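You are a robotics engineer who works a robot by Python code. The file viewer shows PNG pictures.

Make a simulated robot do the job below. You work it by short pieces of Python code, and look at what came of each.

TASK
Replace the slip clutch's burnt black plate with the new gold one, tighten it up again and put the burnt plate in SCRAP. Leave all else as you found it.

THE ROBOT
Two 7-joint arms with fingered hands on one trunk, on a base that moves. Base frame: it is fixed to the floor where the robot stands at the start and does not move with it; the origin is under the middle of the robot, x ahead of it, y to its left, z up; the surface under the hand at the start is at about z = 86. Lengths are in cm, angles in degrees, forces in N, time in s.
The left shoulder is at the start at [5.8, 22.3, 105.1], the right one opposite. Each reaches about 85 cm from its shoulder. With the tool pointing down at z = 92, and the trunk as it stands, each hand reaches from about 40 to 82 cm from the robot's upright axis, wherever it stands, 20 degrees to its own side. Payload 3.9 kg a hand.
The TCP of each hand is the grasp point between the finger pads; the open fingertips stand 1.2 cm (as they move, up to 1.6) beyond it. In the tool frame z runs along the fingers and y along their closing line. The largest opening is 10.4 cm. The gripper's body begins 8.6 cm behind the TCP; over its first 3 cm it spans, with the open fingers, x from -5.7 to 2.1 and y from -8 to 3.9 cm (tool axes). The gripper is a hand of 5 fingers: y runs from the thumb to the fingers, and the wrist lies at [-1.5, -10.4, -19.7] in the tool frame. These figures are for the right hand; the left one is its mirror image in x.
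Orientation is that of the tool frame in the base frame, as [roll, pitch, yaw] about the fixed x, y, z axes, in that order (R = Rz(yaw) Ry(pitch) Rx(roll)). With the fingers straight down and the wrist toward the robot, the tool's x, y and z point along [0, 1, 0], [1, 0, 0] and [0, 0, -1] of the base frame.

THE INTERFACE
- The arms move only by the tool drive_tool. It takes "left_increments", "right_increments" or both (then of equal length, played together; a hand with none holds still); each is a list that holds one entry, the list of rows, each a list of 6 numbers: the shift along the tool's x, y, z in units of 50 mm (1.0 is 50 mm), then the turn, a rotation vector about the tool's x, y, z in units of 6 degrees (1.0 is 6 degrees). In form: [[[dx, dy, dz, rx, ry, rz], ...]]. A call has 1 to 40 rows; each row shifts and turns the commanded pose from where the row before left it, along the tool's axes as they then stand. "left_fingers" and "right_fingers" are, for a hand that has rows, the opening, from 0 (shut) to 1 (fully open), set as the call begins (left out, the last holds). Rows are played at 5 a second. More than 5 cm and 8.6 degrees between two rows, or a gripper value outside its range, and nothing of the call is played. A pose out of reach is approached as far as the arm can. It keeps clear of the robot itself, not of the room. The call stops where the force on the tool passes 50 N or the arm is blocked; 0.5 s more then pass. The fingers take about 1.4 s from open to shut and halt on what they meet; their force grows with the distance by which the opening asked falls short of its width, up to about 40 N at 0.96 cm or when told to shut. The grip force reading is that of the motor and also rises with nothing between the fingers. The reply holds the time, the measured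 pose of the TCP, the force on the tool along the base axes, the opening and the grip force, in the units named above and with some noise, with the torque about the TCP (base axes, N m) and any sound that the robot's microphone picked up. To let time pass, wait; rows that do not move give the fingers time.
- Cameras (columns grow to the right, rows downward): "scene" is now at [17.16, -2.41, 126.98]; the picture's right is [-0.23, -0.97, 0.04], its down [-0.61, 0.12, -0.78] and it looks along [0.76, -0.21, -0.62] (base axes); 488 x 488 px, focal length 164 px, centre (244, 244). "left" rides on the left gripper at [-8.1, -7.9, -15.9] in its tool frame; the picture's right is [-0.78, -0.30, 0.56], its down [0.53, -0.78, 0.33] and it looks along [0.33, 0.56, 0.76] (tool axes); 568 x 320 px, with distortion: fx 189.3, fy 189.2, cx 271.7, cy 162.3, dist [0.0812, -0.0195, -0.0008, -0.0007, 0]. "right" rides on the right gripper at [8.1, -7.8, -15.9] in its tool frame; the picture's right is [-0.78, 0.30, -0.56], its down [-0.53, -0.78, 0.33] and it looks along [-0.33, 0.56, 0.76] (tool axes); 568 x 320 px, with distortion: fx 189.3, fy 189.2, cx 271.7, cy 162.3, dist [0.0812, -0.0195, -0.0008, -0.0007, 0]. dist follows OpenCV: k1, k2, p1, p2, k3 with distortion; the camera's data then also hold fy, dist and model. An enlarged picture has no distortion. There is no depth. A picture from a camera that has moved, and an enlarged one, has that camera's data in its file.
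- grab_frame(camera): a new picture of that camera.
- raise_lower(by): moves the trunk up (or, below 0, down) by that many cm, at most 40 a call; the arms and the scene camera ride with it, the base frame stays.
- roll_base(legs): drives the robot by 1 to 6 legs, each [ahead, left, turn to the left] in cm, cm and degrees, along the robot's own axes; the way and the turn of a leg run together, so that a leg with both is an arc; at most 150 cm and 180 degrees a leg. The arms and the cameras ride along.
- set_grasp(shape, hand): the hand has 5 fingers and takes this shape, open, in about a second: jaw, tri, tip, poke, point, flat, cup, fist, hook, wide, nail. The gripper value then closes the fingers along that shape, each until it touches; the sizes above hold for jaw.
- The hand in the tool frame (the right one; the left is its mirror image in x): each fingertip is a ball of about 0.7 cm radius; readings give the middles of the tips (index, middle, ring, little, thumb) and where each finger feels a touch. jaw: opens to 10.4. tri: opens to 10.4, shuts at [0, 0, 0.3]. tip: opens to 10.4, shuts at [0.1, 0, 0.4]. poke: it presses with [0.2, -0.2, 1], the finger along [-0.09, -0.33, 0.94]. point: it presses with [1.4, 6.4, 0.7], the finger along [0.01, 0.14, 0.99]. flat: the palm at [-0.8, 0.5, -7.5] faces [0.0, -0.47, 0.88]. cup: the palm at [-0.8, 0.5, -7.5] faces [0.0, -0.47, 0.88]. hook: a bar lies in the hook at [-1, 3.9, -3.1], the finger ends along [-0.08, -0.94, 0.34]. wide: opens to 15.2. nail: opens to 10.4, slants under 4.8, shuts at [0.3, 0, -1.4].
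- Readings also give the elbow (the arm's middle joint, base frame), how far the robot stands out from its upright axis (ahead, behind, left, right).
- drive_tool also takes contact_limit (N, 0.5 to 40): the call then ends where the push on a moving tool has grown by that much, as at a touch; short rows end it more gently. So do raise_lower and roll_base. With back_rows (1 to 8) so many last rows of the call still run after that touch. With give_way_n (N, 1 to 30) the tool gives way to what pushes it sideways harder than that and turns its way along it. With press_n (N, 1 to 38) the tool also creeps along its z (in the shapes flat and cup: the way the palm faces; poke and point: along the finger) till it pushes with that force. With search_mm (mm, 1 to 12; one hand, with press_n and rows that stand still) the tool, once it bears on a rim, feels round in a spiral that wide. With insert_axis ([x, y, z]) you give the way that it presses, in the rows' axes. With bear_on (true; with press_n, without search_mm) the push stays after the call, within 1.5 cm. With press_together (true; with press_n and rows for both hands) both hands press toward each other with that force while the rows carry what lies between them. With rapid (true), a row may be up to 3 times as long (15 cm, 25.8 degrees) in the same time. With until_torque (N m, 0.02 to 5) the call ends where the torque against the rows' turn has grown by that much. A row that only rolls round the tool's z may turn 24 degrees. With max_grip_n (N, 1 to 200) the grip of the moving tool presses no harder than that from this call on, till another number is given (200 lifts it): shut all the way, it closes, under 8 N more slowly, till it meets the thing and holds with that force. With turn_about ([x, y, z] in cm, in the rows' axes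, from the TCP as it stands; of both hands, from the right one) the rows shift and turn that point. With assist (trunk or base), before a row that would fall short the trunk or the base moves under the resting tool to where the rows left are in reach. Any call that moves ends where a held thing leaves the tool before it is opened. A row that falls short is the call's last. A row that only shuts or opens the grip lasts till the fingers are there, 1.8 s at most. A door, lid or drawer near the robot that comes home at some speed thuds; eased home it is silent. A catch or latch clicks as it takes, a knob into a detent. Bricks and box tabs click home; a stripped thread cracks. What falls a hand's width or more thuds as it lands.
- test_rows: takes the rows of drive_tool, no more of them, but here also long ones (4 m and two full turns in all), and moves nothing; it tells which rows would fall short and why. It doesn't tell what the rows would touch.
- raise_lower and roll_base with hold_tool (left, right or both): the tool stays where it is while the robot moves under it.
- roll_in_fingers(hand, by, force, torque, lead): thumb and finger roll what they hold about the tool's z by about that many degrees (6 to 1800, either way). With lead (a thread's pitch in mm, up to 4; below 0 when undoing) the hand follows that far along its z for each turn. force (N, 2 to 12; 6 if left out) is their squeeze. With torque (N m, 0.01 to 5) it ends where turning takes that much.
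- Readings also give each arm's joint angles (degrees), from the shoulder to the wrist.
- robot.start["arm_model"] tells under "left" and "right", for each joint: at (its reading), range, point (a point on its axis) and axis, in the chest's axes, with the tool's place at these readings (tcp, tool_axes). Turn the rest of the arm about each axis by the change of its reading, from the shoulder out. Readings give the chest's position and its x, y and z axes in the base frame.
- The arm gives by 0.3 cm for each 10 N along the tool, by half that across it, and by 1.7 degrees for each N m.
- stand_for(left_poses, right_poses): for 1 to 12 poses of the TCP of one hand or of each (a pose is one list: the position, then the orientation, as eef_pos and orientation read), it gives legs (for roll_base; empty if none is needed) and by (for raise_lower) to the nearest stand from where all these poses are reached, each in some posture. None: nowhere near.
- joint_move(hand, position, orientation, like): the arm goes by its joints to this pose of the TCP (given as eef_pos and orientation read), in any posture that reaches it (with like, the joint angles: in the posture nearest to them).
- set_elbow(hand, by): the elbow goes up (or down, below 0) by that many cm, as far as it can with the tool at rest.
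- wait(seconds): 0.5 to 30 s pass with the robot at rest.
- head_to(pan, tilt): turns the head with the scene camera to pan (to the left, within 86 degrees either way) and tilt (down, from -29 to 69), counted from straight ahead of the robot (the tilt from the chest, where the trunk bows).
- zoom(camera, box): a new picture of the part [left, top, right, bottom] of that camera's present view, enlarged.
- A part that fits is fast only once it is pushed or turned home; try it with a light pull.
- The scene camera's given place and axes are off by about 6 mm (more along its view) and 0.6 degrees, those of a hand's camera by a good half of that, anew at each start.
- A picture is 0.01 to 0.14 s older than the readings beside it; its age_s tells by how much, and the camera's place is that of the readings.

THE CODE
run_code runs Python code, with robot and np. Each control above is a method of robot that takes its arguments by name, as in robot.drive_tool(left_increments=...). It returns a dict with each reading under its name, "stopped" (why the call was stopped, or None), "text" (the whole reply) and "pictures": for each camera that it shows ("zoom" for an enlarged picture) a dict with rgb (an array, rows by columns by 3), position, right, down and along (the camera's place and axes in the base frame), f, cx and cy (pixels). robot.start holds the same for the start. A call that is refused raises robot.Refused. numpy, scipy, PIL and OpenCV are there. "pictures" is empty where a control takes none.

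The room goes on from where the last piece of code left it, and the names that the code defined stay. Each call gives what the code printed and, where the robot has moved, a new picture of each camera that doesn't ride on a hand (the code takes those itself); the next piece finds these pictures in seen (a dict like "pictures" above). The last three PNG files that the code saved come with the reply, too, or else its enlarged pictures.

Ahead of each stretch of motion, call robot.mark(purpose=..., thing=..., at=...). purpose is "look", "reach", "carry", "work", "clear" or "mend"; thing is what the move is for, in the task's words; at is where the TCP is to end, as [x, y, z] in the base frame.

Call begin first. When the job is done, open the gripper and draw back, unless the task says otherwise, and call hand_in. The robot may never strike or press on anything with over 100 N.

Request:
begin()

```text
The code runs in /workdir/runs/start0.
clock: 0.0
left_eef_pos: [54.11, 6.73, 115.29]
left_orientation: [-179.8, -0.1, 90.0]
left_force: [0.3, -0.1, 0.8]
left_torque: [0.01, 0.02, 0.0]
left_finger_gap: 10.32
left_grasp_force: 0.1
left_shape: jaw
left_fingertips: [[-0.59, 5.82, 0.24], [1.08, 5.95, 0.38], [2.73, 6.03, -0.04], [4.28, 5.66, -1.88], [0.01, -5.88, 0.24]]
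left_joint angles: [124.7, 20.6, -69.1, 82.0, -103.8, 104.5, -122.5]
left_elbow: [33.67, 32.02, 119.03]
right_eef_pos: [41.46, -28.39, 114.64]
right_orientation: [-179.9, -0.1, 90.0]
right_force: [-0.1, 0.8, -0.8]
right_torque: [0.0, -0.04, -0.01]
right_finger_gap: 10.35
right_grasp_force: 0.0
right_shape: jaw
right_fingertips: [[0.55, 5.77, 0.25], [-1.1, 6.02, 0.45], [-2.79, 5.87, -0.05], [-4.32, 5.7, -1.99], [0.05, -5.95, 0.15]]
right_joint angles: [119.3, 57.7, -51.6, 110.2, -90.8, 115.2, -130.9]
right_elbow: [22.95, -49.35, 112.53]
trunk travel left (down, up): [-17.5, 21.6]
robot x, y, heading: [-0.24, 0.15, 0.0]
stands out: [61.7, 42.4, 39.6, 57.1]
chest position: [2.14, -0.23, 105.58]
chest axes: [[0.9857, 0.0002, -0.1684], [0.0, 1.0, 0.0011], [0.1684, -0.0011, 0.9857]]
head pan, tilt: [-13.7, 28.9]
at 0 s; pictures: scene
```

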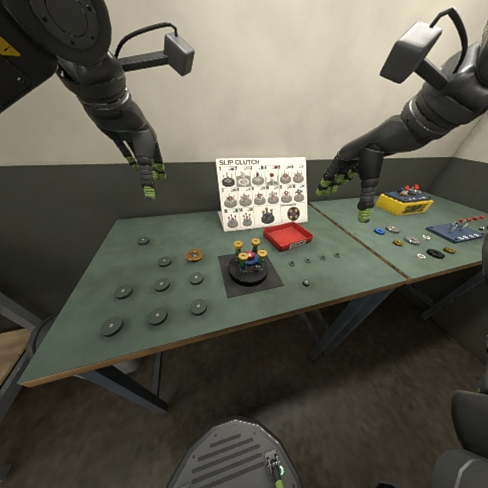

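```python
from PIL import Image
import json
print(robot.start.keys())
print(robot.start['arm_model'])
def save(p,name,scale=1):
    im=Image.fromarray(p['rgb'])
    if scale!=1: im=im.resize((int(im.width*scale),int(im.height*scale)),Image.LANCZOS)
    im.save(name)
Z={}
for n,b in dict(card=[210,145,315,240],clutch=[210,222,290,302],table=[90,210,220,340]).items():
    r=robot.zoom(camera='scene',box=b)
    p=r['pictures']['zoom']; Z[n]=p
    print(n,p['rgb'].shape,{k:v for k,v in p.items() if k!='rgb'})
    save(p,n+'.png',2)
print(r['text'])
```

```text
dict_keys(['stopped', 'text', 'clock', 'left_eef_pos', 'left_orientation', 'left_force', 'left_torque', 'left_finger_gap', 'left_grasp_force', 'left_shape', 'left_fingertips', 'left_joint angles', 'left_elbow', 'right_eef_pos', 'right_orientation', 'right_force', 'right_torque', 'right_finger_gap', 'right_grasp_force', 'right_shape', 'right_fingertips', 'right_joint angles', 'right_elbow', 'trunk travel left (down, up)', 'robot x, y, heading', 'stands out', 'chest position', 'chest axes', 'head pan, tilt', 'pictures', 'arm_model'])
{'left': {'at': [124.67, 20.62, -69.1, 81.97, -103.83, 104.52, -122.48], 'range': [[-66.0, 170.0], [-23.0, 147.0], [-147.0, 147.0], [2.0, 144.0], [-164.0, 164.0], [-115.0, 115.0], [-172.0, 172.0]], 'point': [[3.8, 15.47, 0.02], [3.8, 22.42, 0.01], [11.35, 25.89, 5.26], [29.12, 32.23, 18.45], [32.3, 25.27, 24.71], [35.87, 8.49, 36.05], [39.87, 8.49, 32.28]], 'axis': [[-0.0002, -1.0, 0.0011], [-0.5704, 0.001, 0.8214], [-0.7688, -0.3526, -0.5335], [0.636, -0.3347, -0.6953], [-0.1734, 0.816, -0.5514], [0.5782, 0.5376, 0.6137], [-0.7283, 0.001, 0.6853]], 'slides': [False, False, False, False, False, False, False], 'tcp': [49.5, 6.97, 18.38], 'tool_axes': [[0.0002, 1.0, -0.0012], [0.9856, 0.0, 0.1692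], [0.1692, -0.0012, -0.9856]]}, 'right': {'at': [119.32, 57.72, -51.62, 110.15, -90.84, 115.25, -130.87], 'range': [[-66.0, 170.0], [-23.0, 147.0], [-147.0, 147.0], [2.0, 144.0], [-164.0, 164.0], [-115.0, 115.0], [-172.0, 172.0]], 'point': [[3.79, -15.24, 0.06], [3.79, -22.19, 0.06], [8.36, -30.5, 2.65], [19.57, -49.04, 10.42], [21.55, -43.71, 18.5], [23.51, -29.62, 33.35], [27.52, -29.63, 29.58]], 'axis': [[-0.0002, -1.0, 0.0011], [0.4913, -0.001, -0.871], [0.4649, -0.8453, 0.2633], [-0.8425, -0.331, 0.4251], [0.0954, 0.685, 0.7223], [-0.5178, 0.6538, -0.5517], [0.7283, -0.0015, -0.6853]], 'slides': [False, False, False, False, False, False, False], 'tcp': [37.14, -28.16, 15.68], 'tool_axes': [[0.0006, 1.0, -0.0015], [0.9856, -0.0003, 0.1692], [0.1692, -0.0016, -0.9856]]}}
card (488, 488, 3) {'position': array([ 17.16,  -2.41, 126.98]), 'right': array([-0.233 , -0.9717,  0.0387]), 'down': array([-0.6106,  0.1152, -0.7836]), 'along': array([ 0.7569, -0.2063, -0.6201]), 'f': 761.4, 'cx': 158.0, 'cy': 483.4, 'age_s': 0.033}
clutch (488, 488, 3) {'position': array([ 17.16,  -2.41, 126.98]), 'right': array([-0.233 , -0.9717,  0.0387]), 'down': array([-0.6106,  0.1152, -0.7836]), 'along': array([ 0.7569, -0.2063, -0.6201]), 'f': 999.4, 'cx': 207.4, 'cy': 134.2, 'age_s': 0.033}
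table (488, 488, 3) {'position': array([ 17.16,  -2.41, 126.98]), 'right': array([-0.233 , -0.9717,  0.0387]), 'down': array([-0.6106,  0.1152, -0.7836]), 'along': array([ 0.7569, -0.2063, -0.6201]), 'f': 615.0, 'cx': 578.1, 'cy': 127.6, 'age_s': 0.033}
3.75 times; it has an f, cx and cy of its own
at 0 s; pictures: card.png, clutch.png, table.png
```

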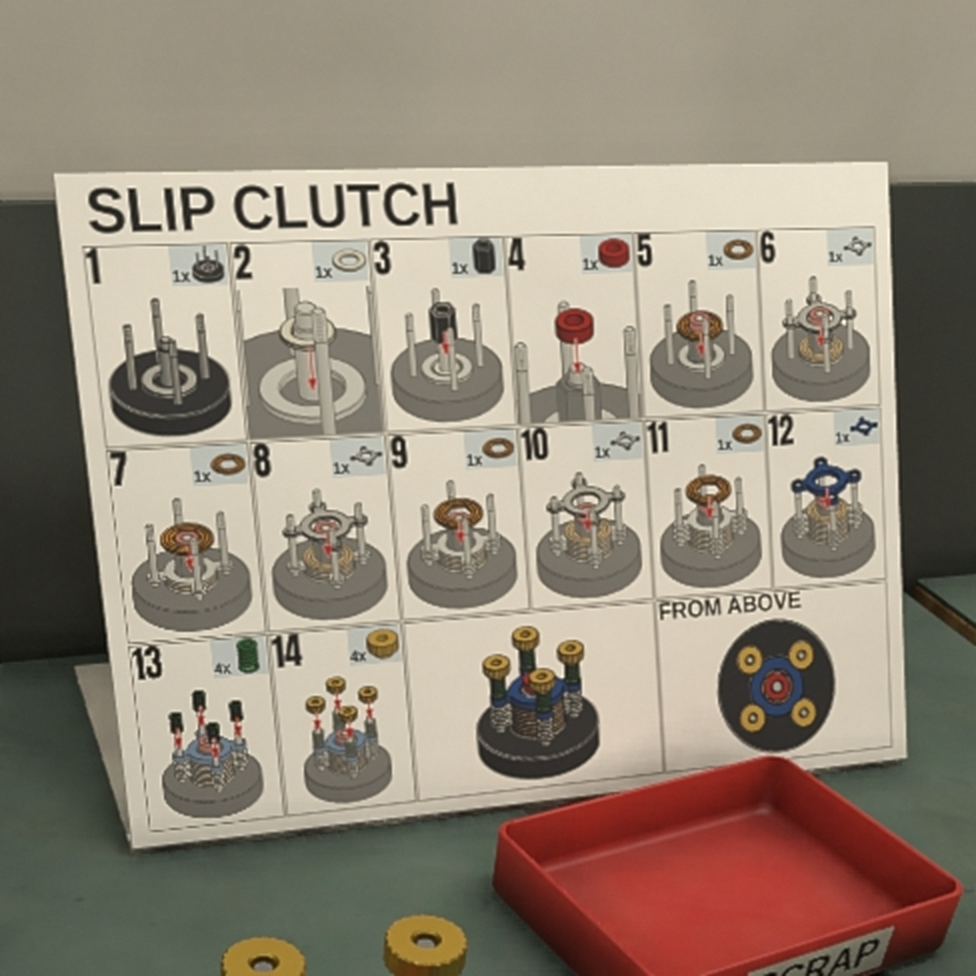

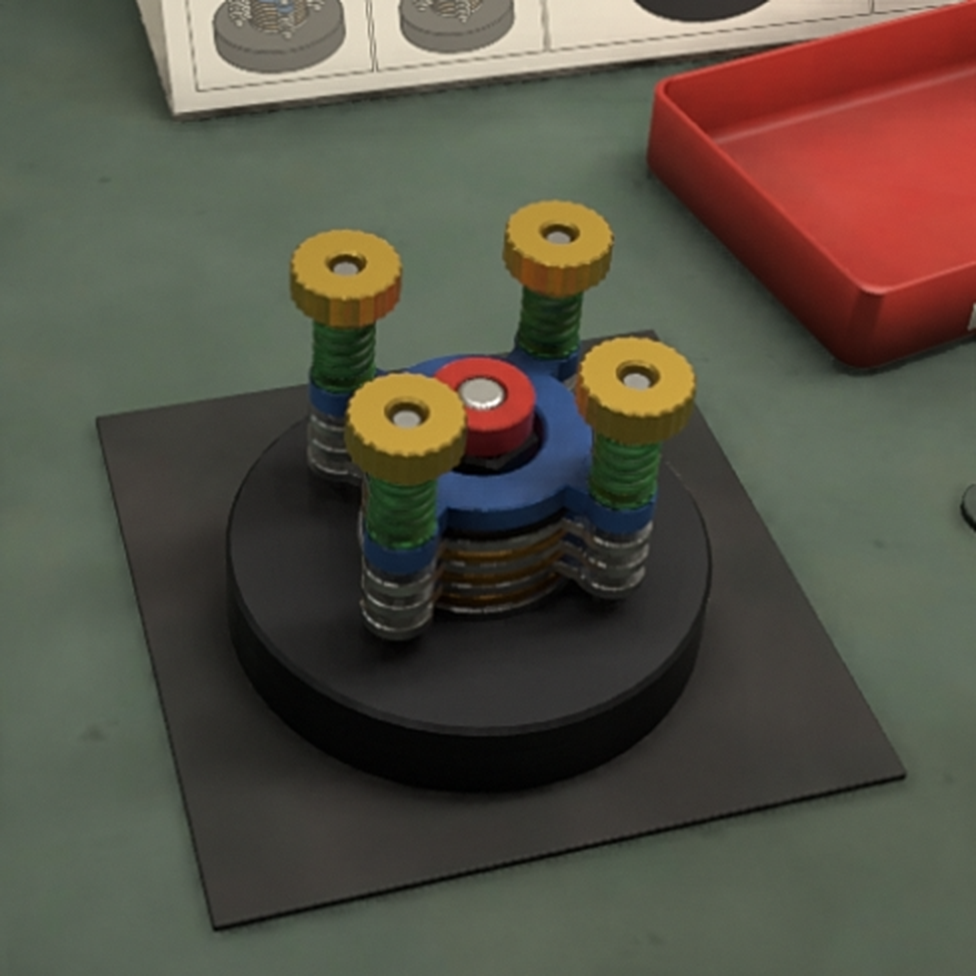

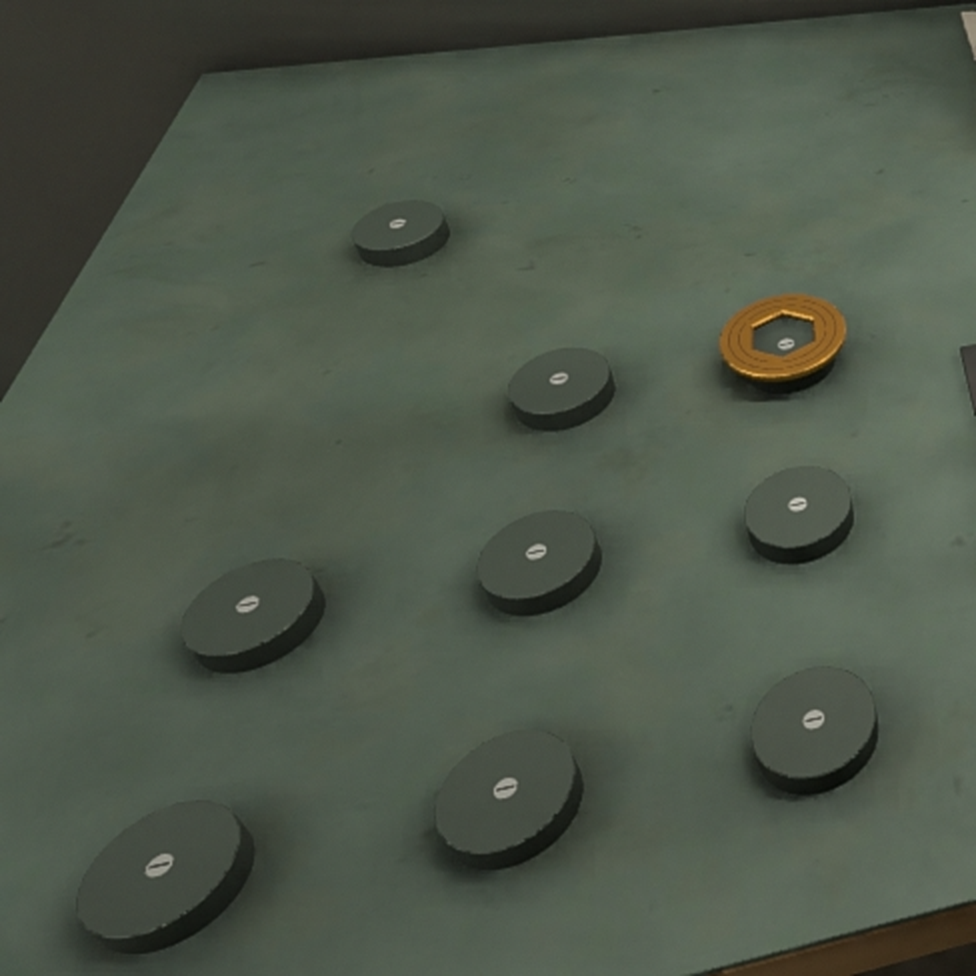

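```python
for n,b in dict(rightside=[275,230,355,310],stack=[230,238,272,280],card2=[216,160,262,206]).items():
    r=robot.zoom(camera='scene',box=b)
    p=r['pictures']['zoom']; Z[n]=p
    print(n,p['rgb'].shape,{k:v for k,v in p.items() if k!='rgb'})
    save(p,n+'.png',2)
print(r['text'])
```

```text
rightside (488, 488, 3) {'position': array([ 17.16,  -2.41, 126.98]), 'right': array([-0.233 , -0.9717,  0.0387]), 'down': array([-0.6106,  0.1152, -0.7836]), 'along': array([ 0.7569, -0.2063, -0.6201]), 'f': 999.4, 'cx': -189.1, 'cy': 85.4, 'age_s': 0.033}
stack (488, 488, 3) {'position': array([ 17.16,  -2.41, 126.98]), 'right': array([-0.233 , -0.9717,  0.0387]), 'down': array([-0.6106,  0.1152, -0.7836]), 'along': array([ 0.7569, -0.2063, -0.6201]), 'f': 1903.5, 'cx': 162.7, 'cy': 69.7, 'age_s': 0.033}
card2 (488, 488, 3) {'position': array([ 17.16,  -2.41, 126.98]), 'right': array([-0.233 , -0.9717,  0.0387]), 'down': array([-0.6106,  0.1152, -0.7836]), 'along': array([ 0.7569, -0.2063, -0.6201]), 'f': 1738.0, 'cx': 297.0, 'cy': 891.1, 'age_s': 0.033}
10.61 times; it has an f, cx and cy of its own
at 0 s; pictures: rightside.png, stack.png, card2.png
```

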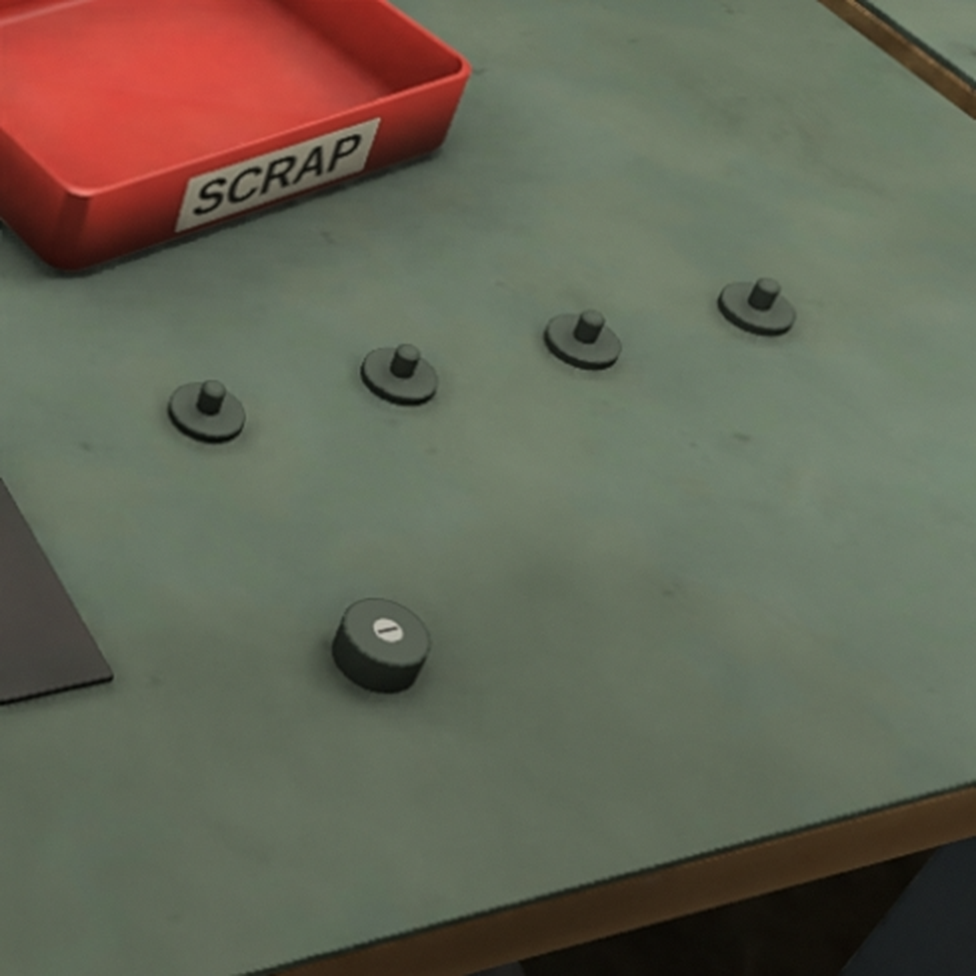

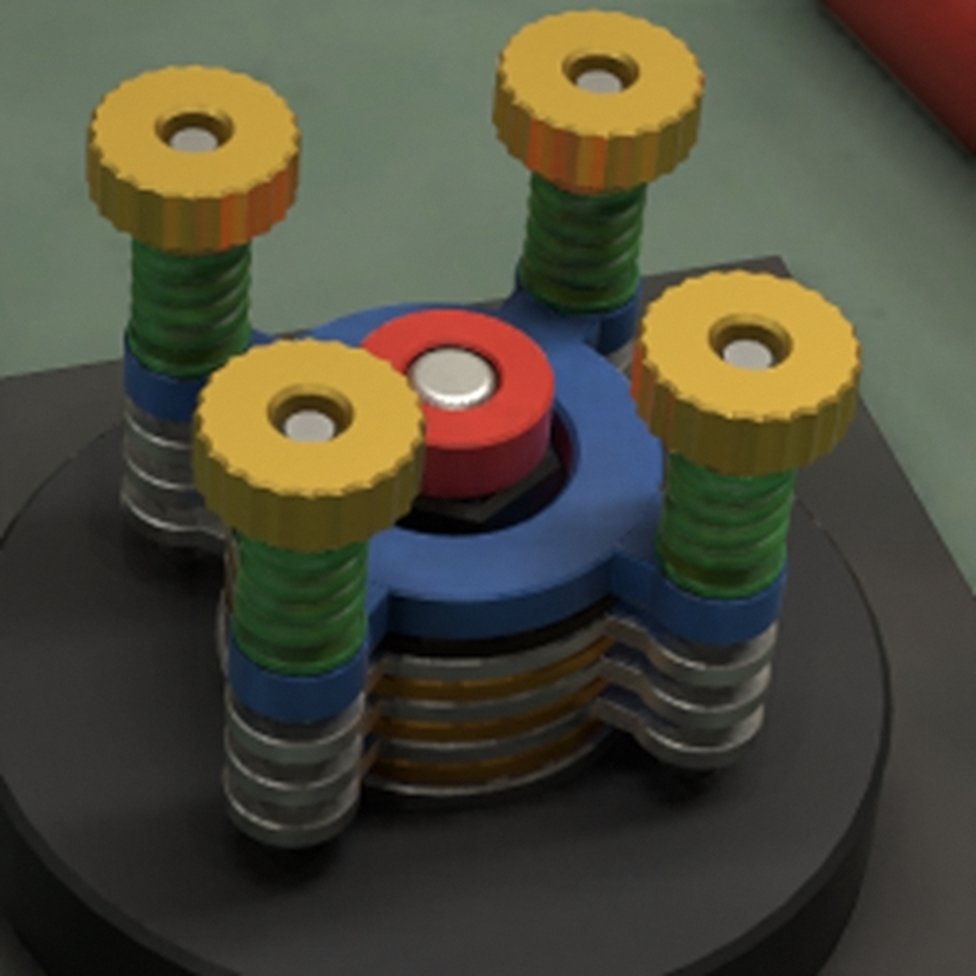

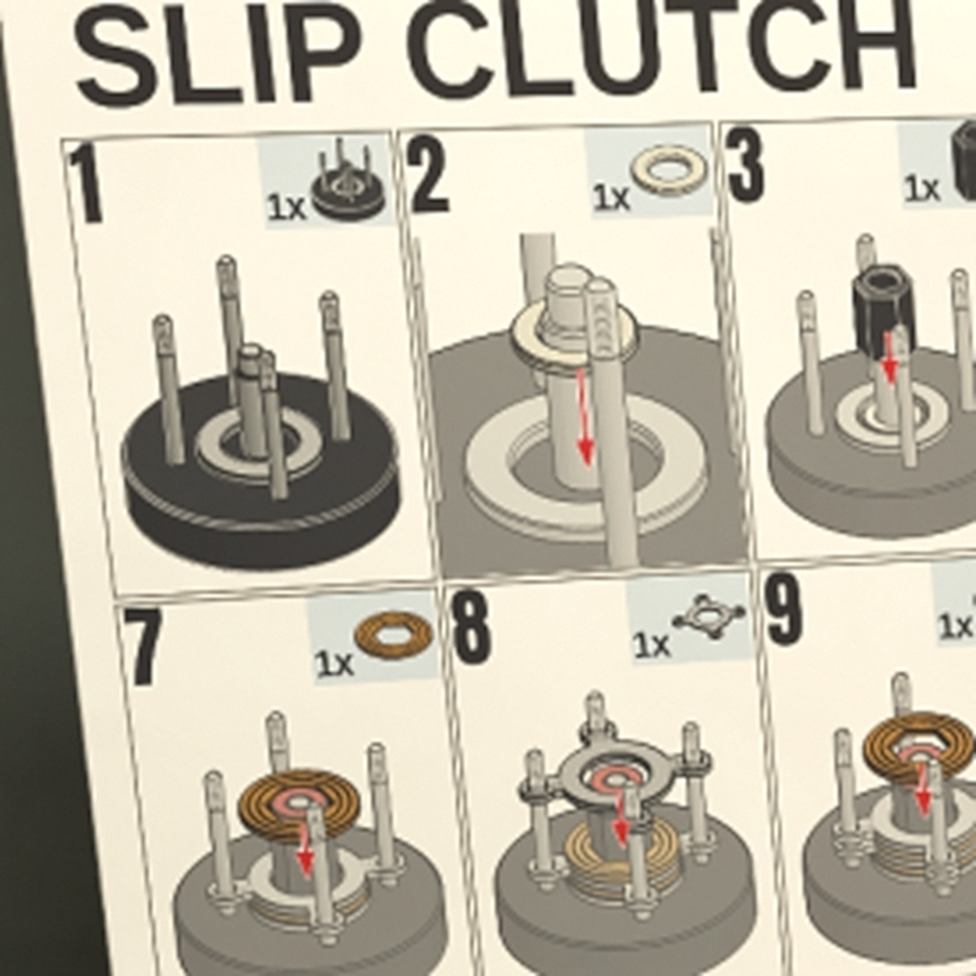

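```python
for n in ['left','right']:
    r=robot.grab_frame(camera=n)
    p=r['pictures'][n]; Z[n]=p
    print(n,p['rgb'].shape,{k:v for k,v in p.items() if k!='rgb'})
    save(p,n+'.png',2)
r=robot.zoom(camera='scene',box=[255,160,310,235]); save(r['pictures']['zoom'],'card3.png',2)
```

```text
left (320, 568, 3) {'position': array([ 46.39,  -1.53, 131.08]), 'right': array([-0.2973, -0.7757, -0.5567]), 'down': array([-0.7771,  0.5354, -0.3308]), 'along': array([ 0.5546,  0.3343, -0.762 ]), 'f': 189.3, 'cx': 271.7, 'cy': 162.3, 'fy': 189.2, 'dist': array([ 0.0812, -0.0195, -0.0008, -0.0007,  0.    ]), 'model': 'radial', 'age_s': 0.039}
right (320, 568, 3) {'position': array([ 33.57, -20.25, 130.63]), 'right': array([ 0.2958, -0.7769,  0.5559]), 'down': array([-0.7782, -0.5334, -0.3315]), 'along': array([ 0.554 , -0.3345, -0.7623]), 'f': 189.3, 'cx': 271.7, 'cy': 162.3, 'fy': 189.2, 'dist': array([ 0.0812, -0.0195, -0.0008, -0.0007,  0.    ]), 'model': 'radial', 'age_s': 0.037}
at 0 s; pictures: left.png, right.png, card3.png
```

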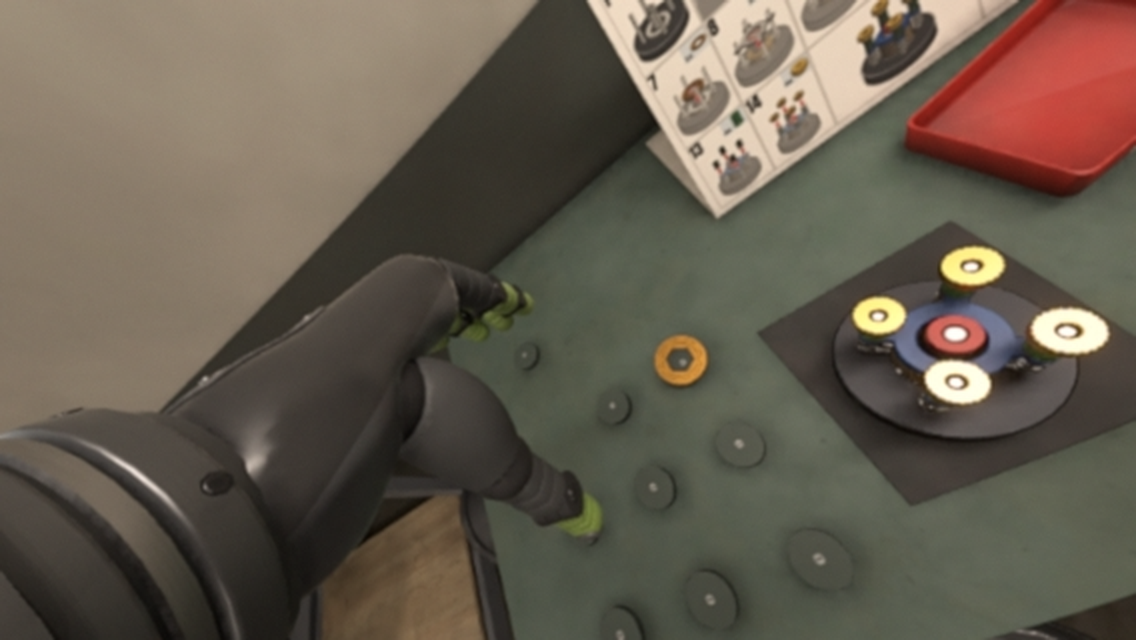

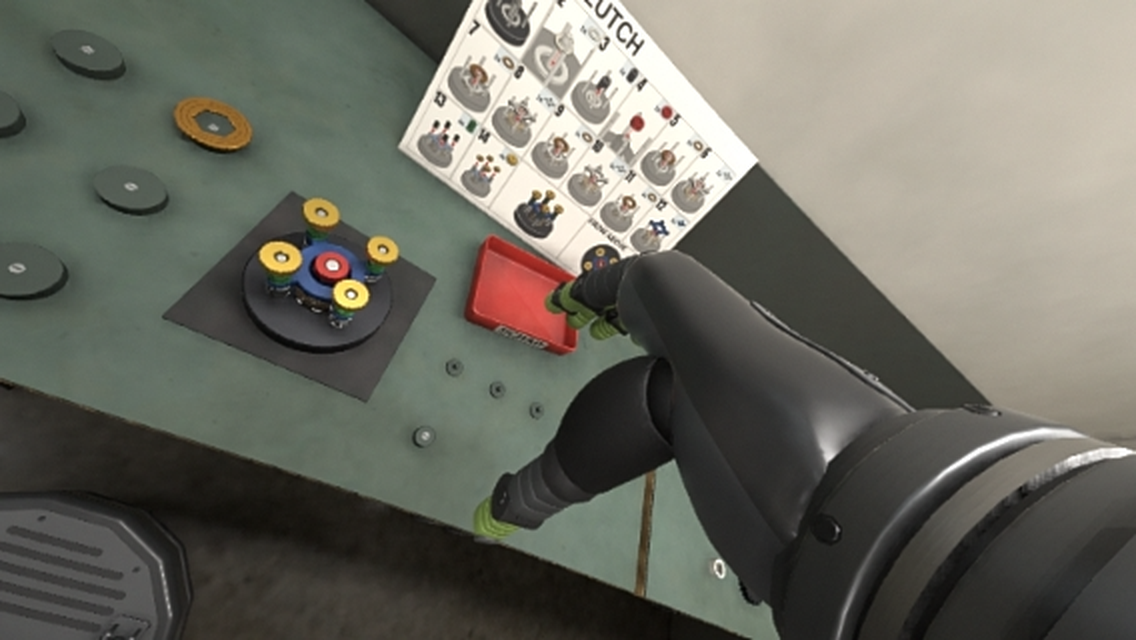

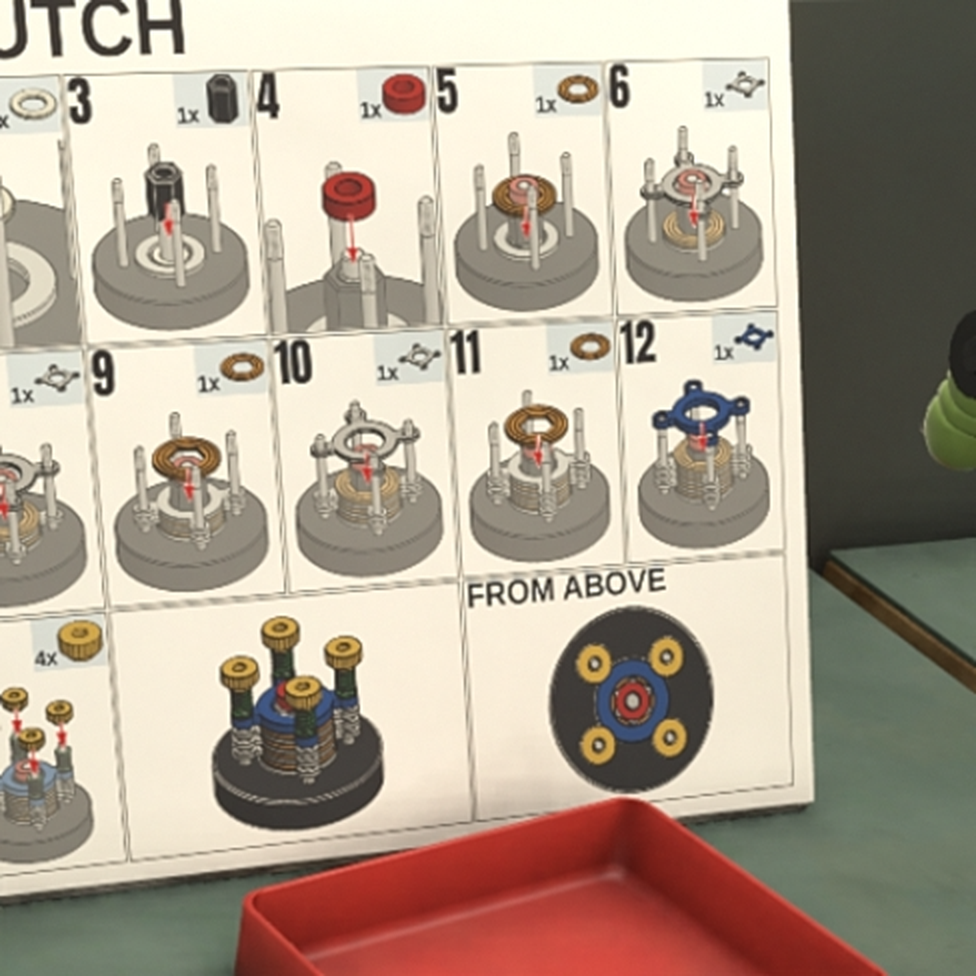

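```python
import cv2
def zoom(cam,box,name=None,scale=2):
    r=robot.zoom(camera=cam,box=[int(b) for b in box]); p=r['pictures']['zoom']
    if name: Z[name]=p; save(p,name+'.png',scale)
    return p
p=zoom('left',[405,100,565,240],'Lc'); print(p['rgb'].shape,{k:v for k,v in p.items() if k!='rgb'})
p=zoom('right',[110,88,210,188],'Rc'); print(p['rgb'].shape,{k:v for k,v in p.items() if k!='rgb'})
p=zoom('left',[310,150,370,210],'Lg'); print(p['rgb'].shape,{k:v for k,v in p.items() if k!='rgb'})
```

```text
(319, 568, 3) {'position': array([ 46.39,  -1.53, 131.08]), 'right': array([-0.2973, -0.7757, -0.5567]), 'down': array([-0.7771,  0.5354, -0.3308]), 'along': array([ 0.5546,  0.3343, -0.762 ]), 'f': 448.3, 'cx': -92.6, 'cy': 141.8, 'age_s': 0.039}
(319, 568, 3) {'position': array([ 33.57, -20.25, 130.63]), 'right': array([ 0.2958, -0.7769,  0.5559]), 'down': array([-0.7782, -0.5334, -0.3315]), 'along': array([ 0.554 , -0.3345, -0.7623]), 'f': 614.4, 'cx': 632.5, 'cy': 236.4, 'age_s': 0.037}
(319, 568, 3) {'position': array([ 46.39,  -1.53, 131.08]), 'right': array([-0.2973, -0.7757, -0.5567]), 'down': array([-0.7771,  0.5354, -0.3308]), 'along': array([ 0.5546,  0.3343, -0.762 ]), 'f': 1011.9, 'cx': -75.8, 'cy': 65.6, 'age_s': 0.039}
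at 0 s; pictures: Lc.png, Rc.png, Lg.png
```

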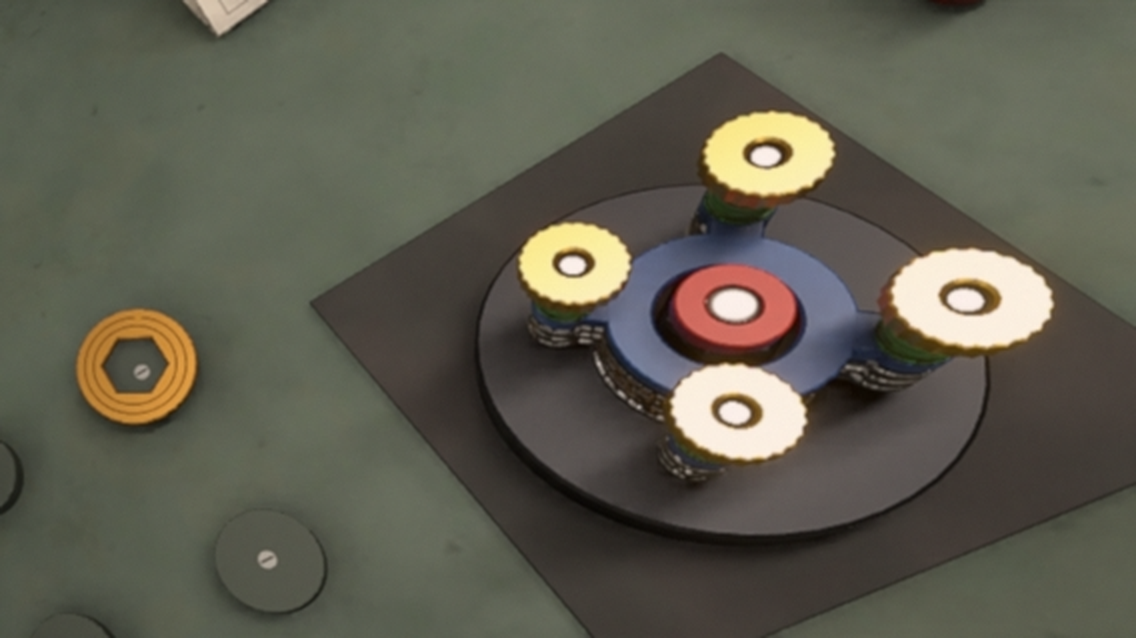

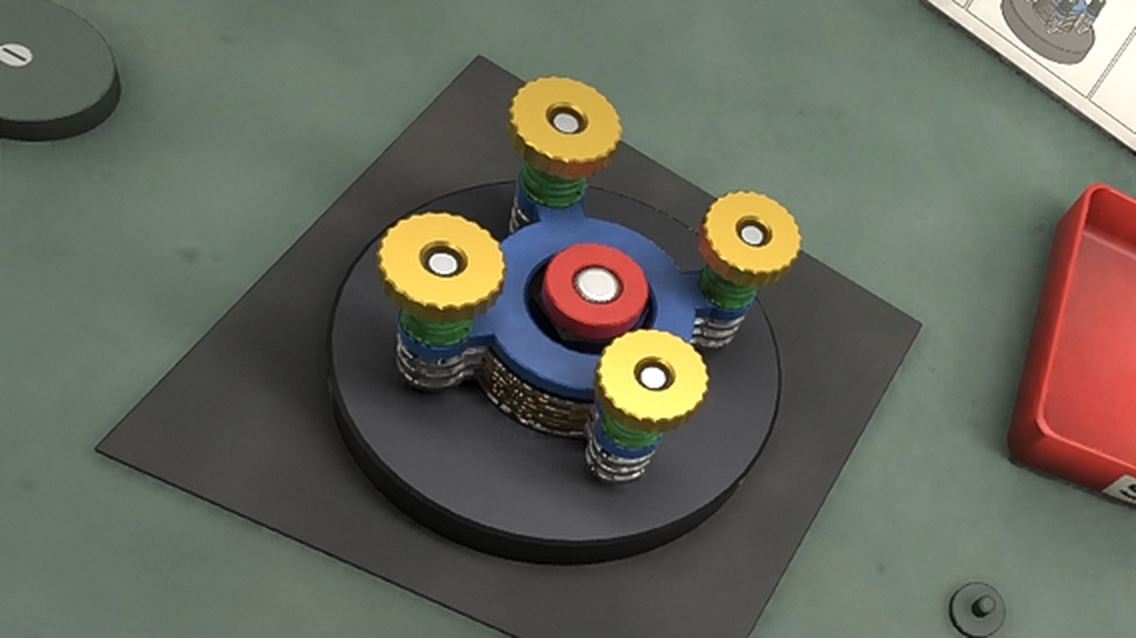

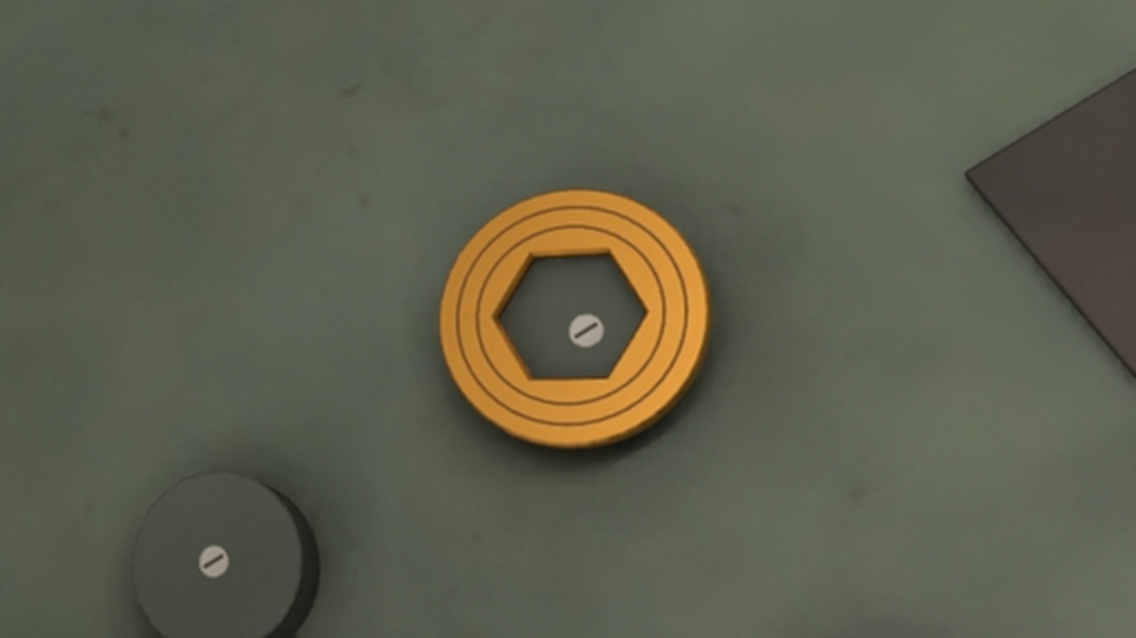

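```python
from scipy.spatial.transform import Rotation as Rot
from scipy.optimize import least_squares
np.set_printoptions(precision=3,suppress=True,linewidth=160)
def ray(p,u,v,s=2):
    u=u/s; v=v/s
    x=(u-p['cx'])/p['f']; y=(v-p['cy'])/p.get('fy',p['f'])
    if 'dist' in p:
        x,y=cv2.undistortPoints(np.array([[[u,v]]],float),np.array([[p['f'],0,p['cx']],[0,p['fy'],p['cy']],[0,0,1]]),np.array(p['dist']))[0,0]
    d=x*p['right']+y*p['down']+p['along']
    return np.array(p['position'],float),d/np.linalg.norm(d)
def proj(p,X,s=2):
    d=np.asarray(X,float)-p['position']
    M=np.linalg.inv(np.array([p['right'],p['down'],p['along']]).T)
    c=d@M.T
    x=c[...,0]/c[...,2]; y=c[...,1]/c[...,2]
    if 'dist' in p:
        k1,k2,p1,p2,k3=p['dist']; r2=x*x+y*y; k=1+k1*r2+k2*r2*r2
        x,y=x*k+2*p1*x*y+p2*(r2+2*x*x),y*k+p1*(r2+2*y*y)+2*p2*x*y
    return np.stack([(x*p['f']+p['cx'])*s,(y*p.get('fy',p['f'])+p['cy'])*s],-1)
def tri(obs):
    A=np.zeros((3,3));b=np.zeros(3);rs=[]
    for p,u,v in obs:
        o,d=ray(p,u,v);M=np.eye(3)-np.outer(d,d);A+=M;b+=M@o;rs.append((o,M))
    X=np.linalg.solve(A,b)
    return X,np.array([np.linalg.norm(M@(X-o)) for o,M in rs])
def onz(p,u,v,z,s=2):
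    o,d=ray(p,u,v,s); return o+d*(z-o[2])/d[2]
OB={'FL':[('stack',194,140),('Lc',572,264),('Rc',565,121)],
'FR':[('stack',599,82),('Lc',765,155),('Rc',752,234)],
'NL':[('stack',309,427),('Lc',734,412),('Rc',442,263)],
'NR':[('stack',747,355),('Lc',965,299),('Rc',653,376)],
'C':[('stack',453,375),('Lc',733,304),('Rc',597,284)],
'mFL':[('clutch',97,419),('Lc',311,302),('Rc',478,55)],
'mFR':[('clutch',652,331),('Lc',721,53),('Rc',921,324)],
'mNL':[('clutch',215,929),('Rc',96,450)],
'gs':[('table',786,344),('Lc',142,372),('right',213,127)],
'r1':[('table',797,504),('Lc',267,559),('Rc',14,55)],
'r2':[('table',813,719),('left',819,559),('right',17,268)],
'r3':[('table',559,379),('left',612,406),('right',88,49)],
'peg1':[('rightside',212,388),('Rc',984,605)],
'post':[('rightside',388,630),('right',425,435)],
}
for k,o in OB.items():
    print(k,*tri([(Z[n],u,v) for n,u,v in o]))
```

```text
FL [ 55.426 -11.047  95.777] [0.083 0.201 0.274]
FR [ 55.733 -16.759  95.692] [0.096 0.182 0.263]
NL [ 49.731 -11.3    95.731] [0.115 0.216 0.311]
NR [ 50.03  -17.003  95.677] [0.119 0.195 0.285]
C [ 52.715 -14.037  93.464] [0.118 0.206 0.308]
mFL [61.851 -4.978 85.938] [0.07  0.22  0.284]
mFR [ 62.85  -22.954  85.665] [0.112 0.175 0.265]
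mNL [43.602 -5.81  86.352] [0.197 0.197]
gs [62.469  3.099 87.07 ] [0.069 0.211 0.273]
r1 [52.549  2.679 86.939] [0.125 0.249 0.355]
r2 [42.549  2.227 86.931] [0.164 0.248 0.381]
r3 [61.97  13.017 87.136] [0.077 0.174 0.235]
peg1 [ 52.688 -30.17   87.116] [0.235 0.235]
post [ 43.826 -30.634  87.049] [0.203 0.203]
at 0 s; pictures: none, as the robot has not moved
```

```python
from PIL import ImageDraw
CUR={}
def frame(cam):
    r=robot.grab_frame(camera=cam); CUR[cam]=r['pictures'][cam]; return CUR[cam]
def zoom_at(cam,X,fac=6,name=None,fresh=True):
    p=frame(cam) if fresh or cam not in CUR else CUR[cam]
    u,v=proj(p,X,1); H,W=p['rgb'].shape[:2]
    w=W/fac/2;h=H/fac/2
    u=np.clip(u,w,W-w);v=np.clip(v,h,H-h)
    r=robot.zoom(camera=cam,box=[round(u-w),round(v-h),round(u+w),round(v+h)]); q=r['pictures']['zoom']; q['cam']=cam
    if name: Z[name]=q
    return q
def ortho(p,c,z,half,ppc,off=0.5):
    n=int(2*half*ppc)
    j,i=np.meshgrid(np.arange(n),np.arange(n))
    X=np.stack([c[0]+half-(i+.5)/ppc,c[1]+half-(j+.5)/ppc,np.full(i.shape,z)],-1)
    uv=(proj(p,X,1)-off).astype(np.float32)
    return cv2.remap(p['rgb'],uv[...,0],uv[...,1],cv2.INTER_CUBIC)
def grid(im,c,half,ppc,step=1):
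    I=Image.fromarray(im); d=ImageDraw.Draw(I,'RGBA')
    for x in np.arange(np.ceil((c[0]-half)/step)*step,c[0]+half,step):
        i=(c[0]+half-x)*ppc; d.line([0,i,I.width,i],fill=(0,255,255,70)); d.text((2,i),'%g'%x,fill=(255,255,255))
    for y in np.arange(np.ceil((c[1]-half)/step)*step,c[1]+half,step):
        j=(c[1]+half-y)*ppc; d.line([j,0,j,I.height],fill=(0,255,255,70)); d.text((j+2,2),'%g'%y,fill=(255,255,255))
    return I
C0=np.array([52.72,-14.03,94.])
for cam,fac in [('scene',6),('left',2.6),('right',3.6)]:
    q=zoom_at(cam,C0,fac,'c0'+cam); print(q['f'])
    grid(ortho(q,C0,95.95,5.5,80),C0,5.5,80).save('o_%s.png'%cam)
```

```text
987.0
500.4
687.3
at 0 s; pictures: o_scene.png, o_left.png, o_right.png
```

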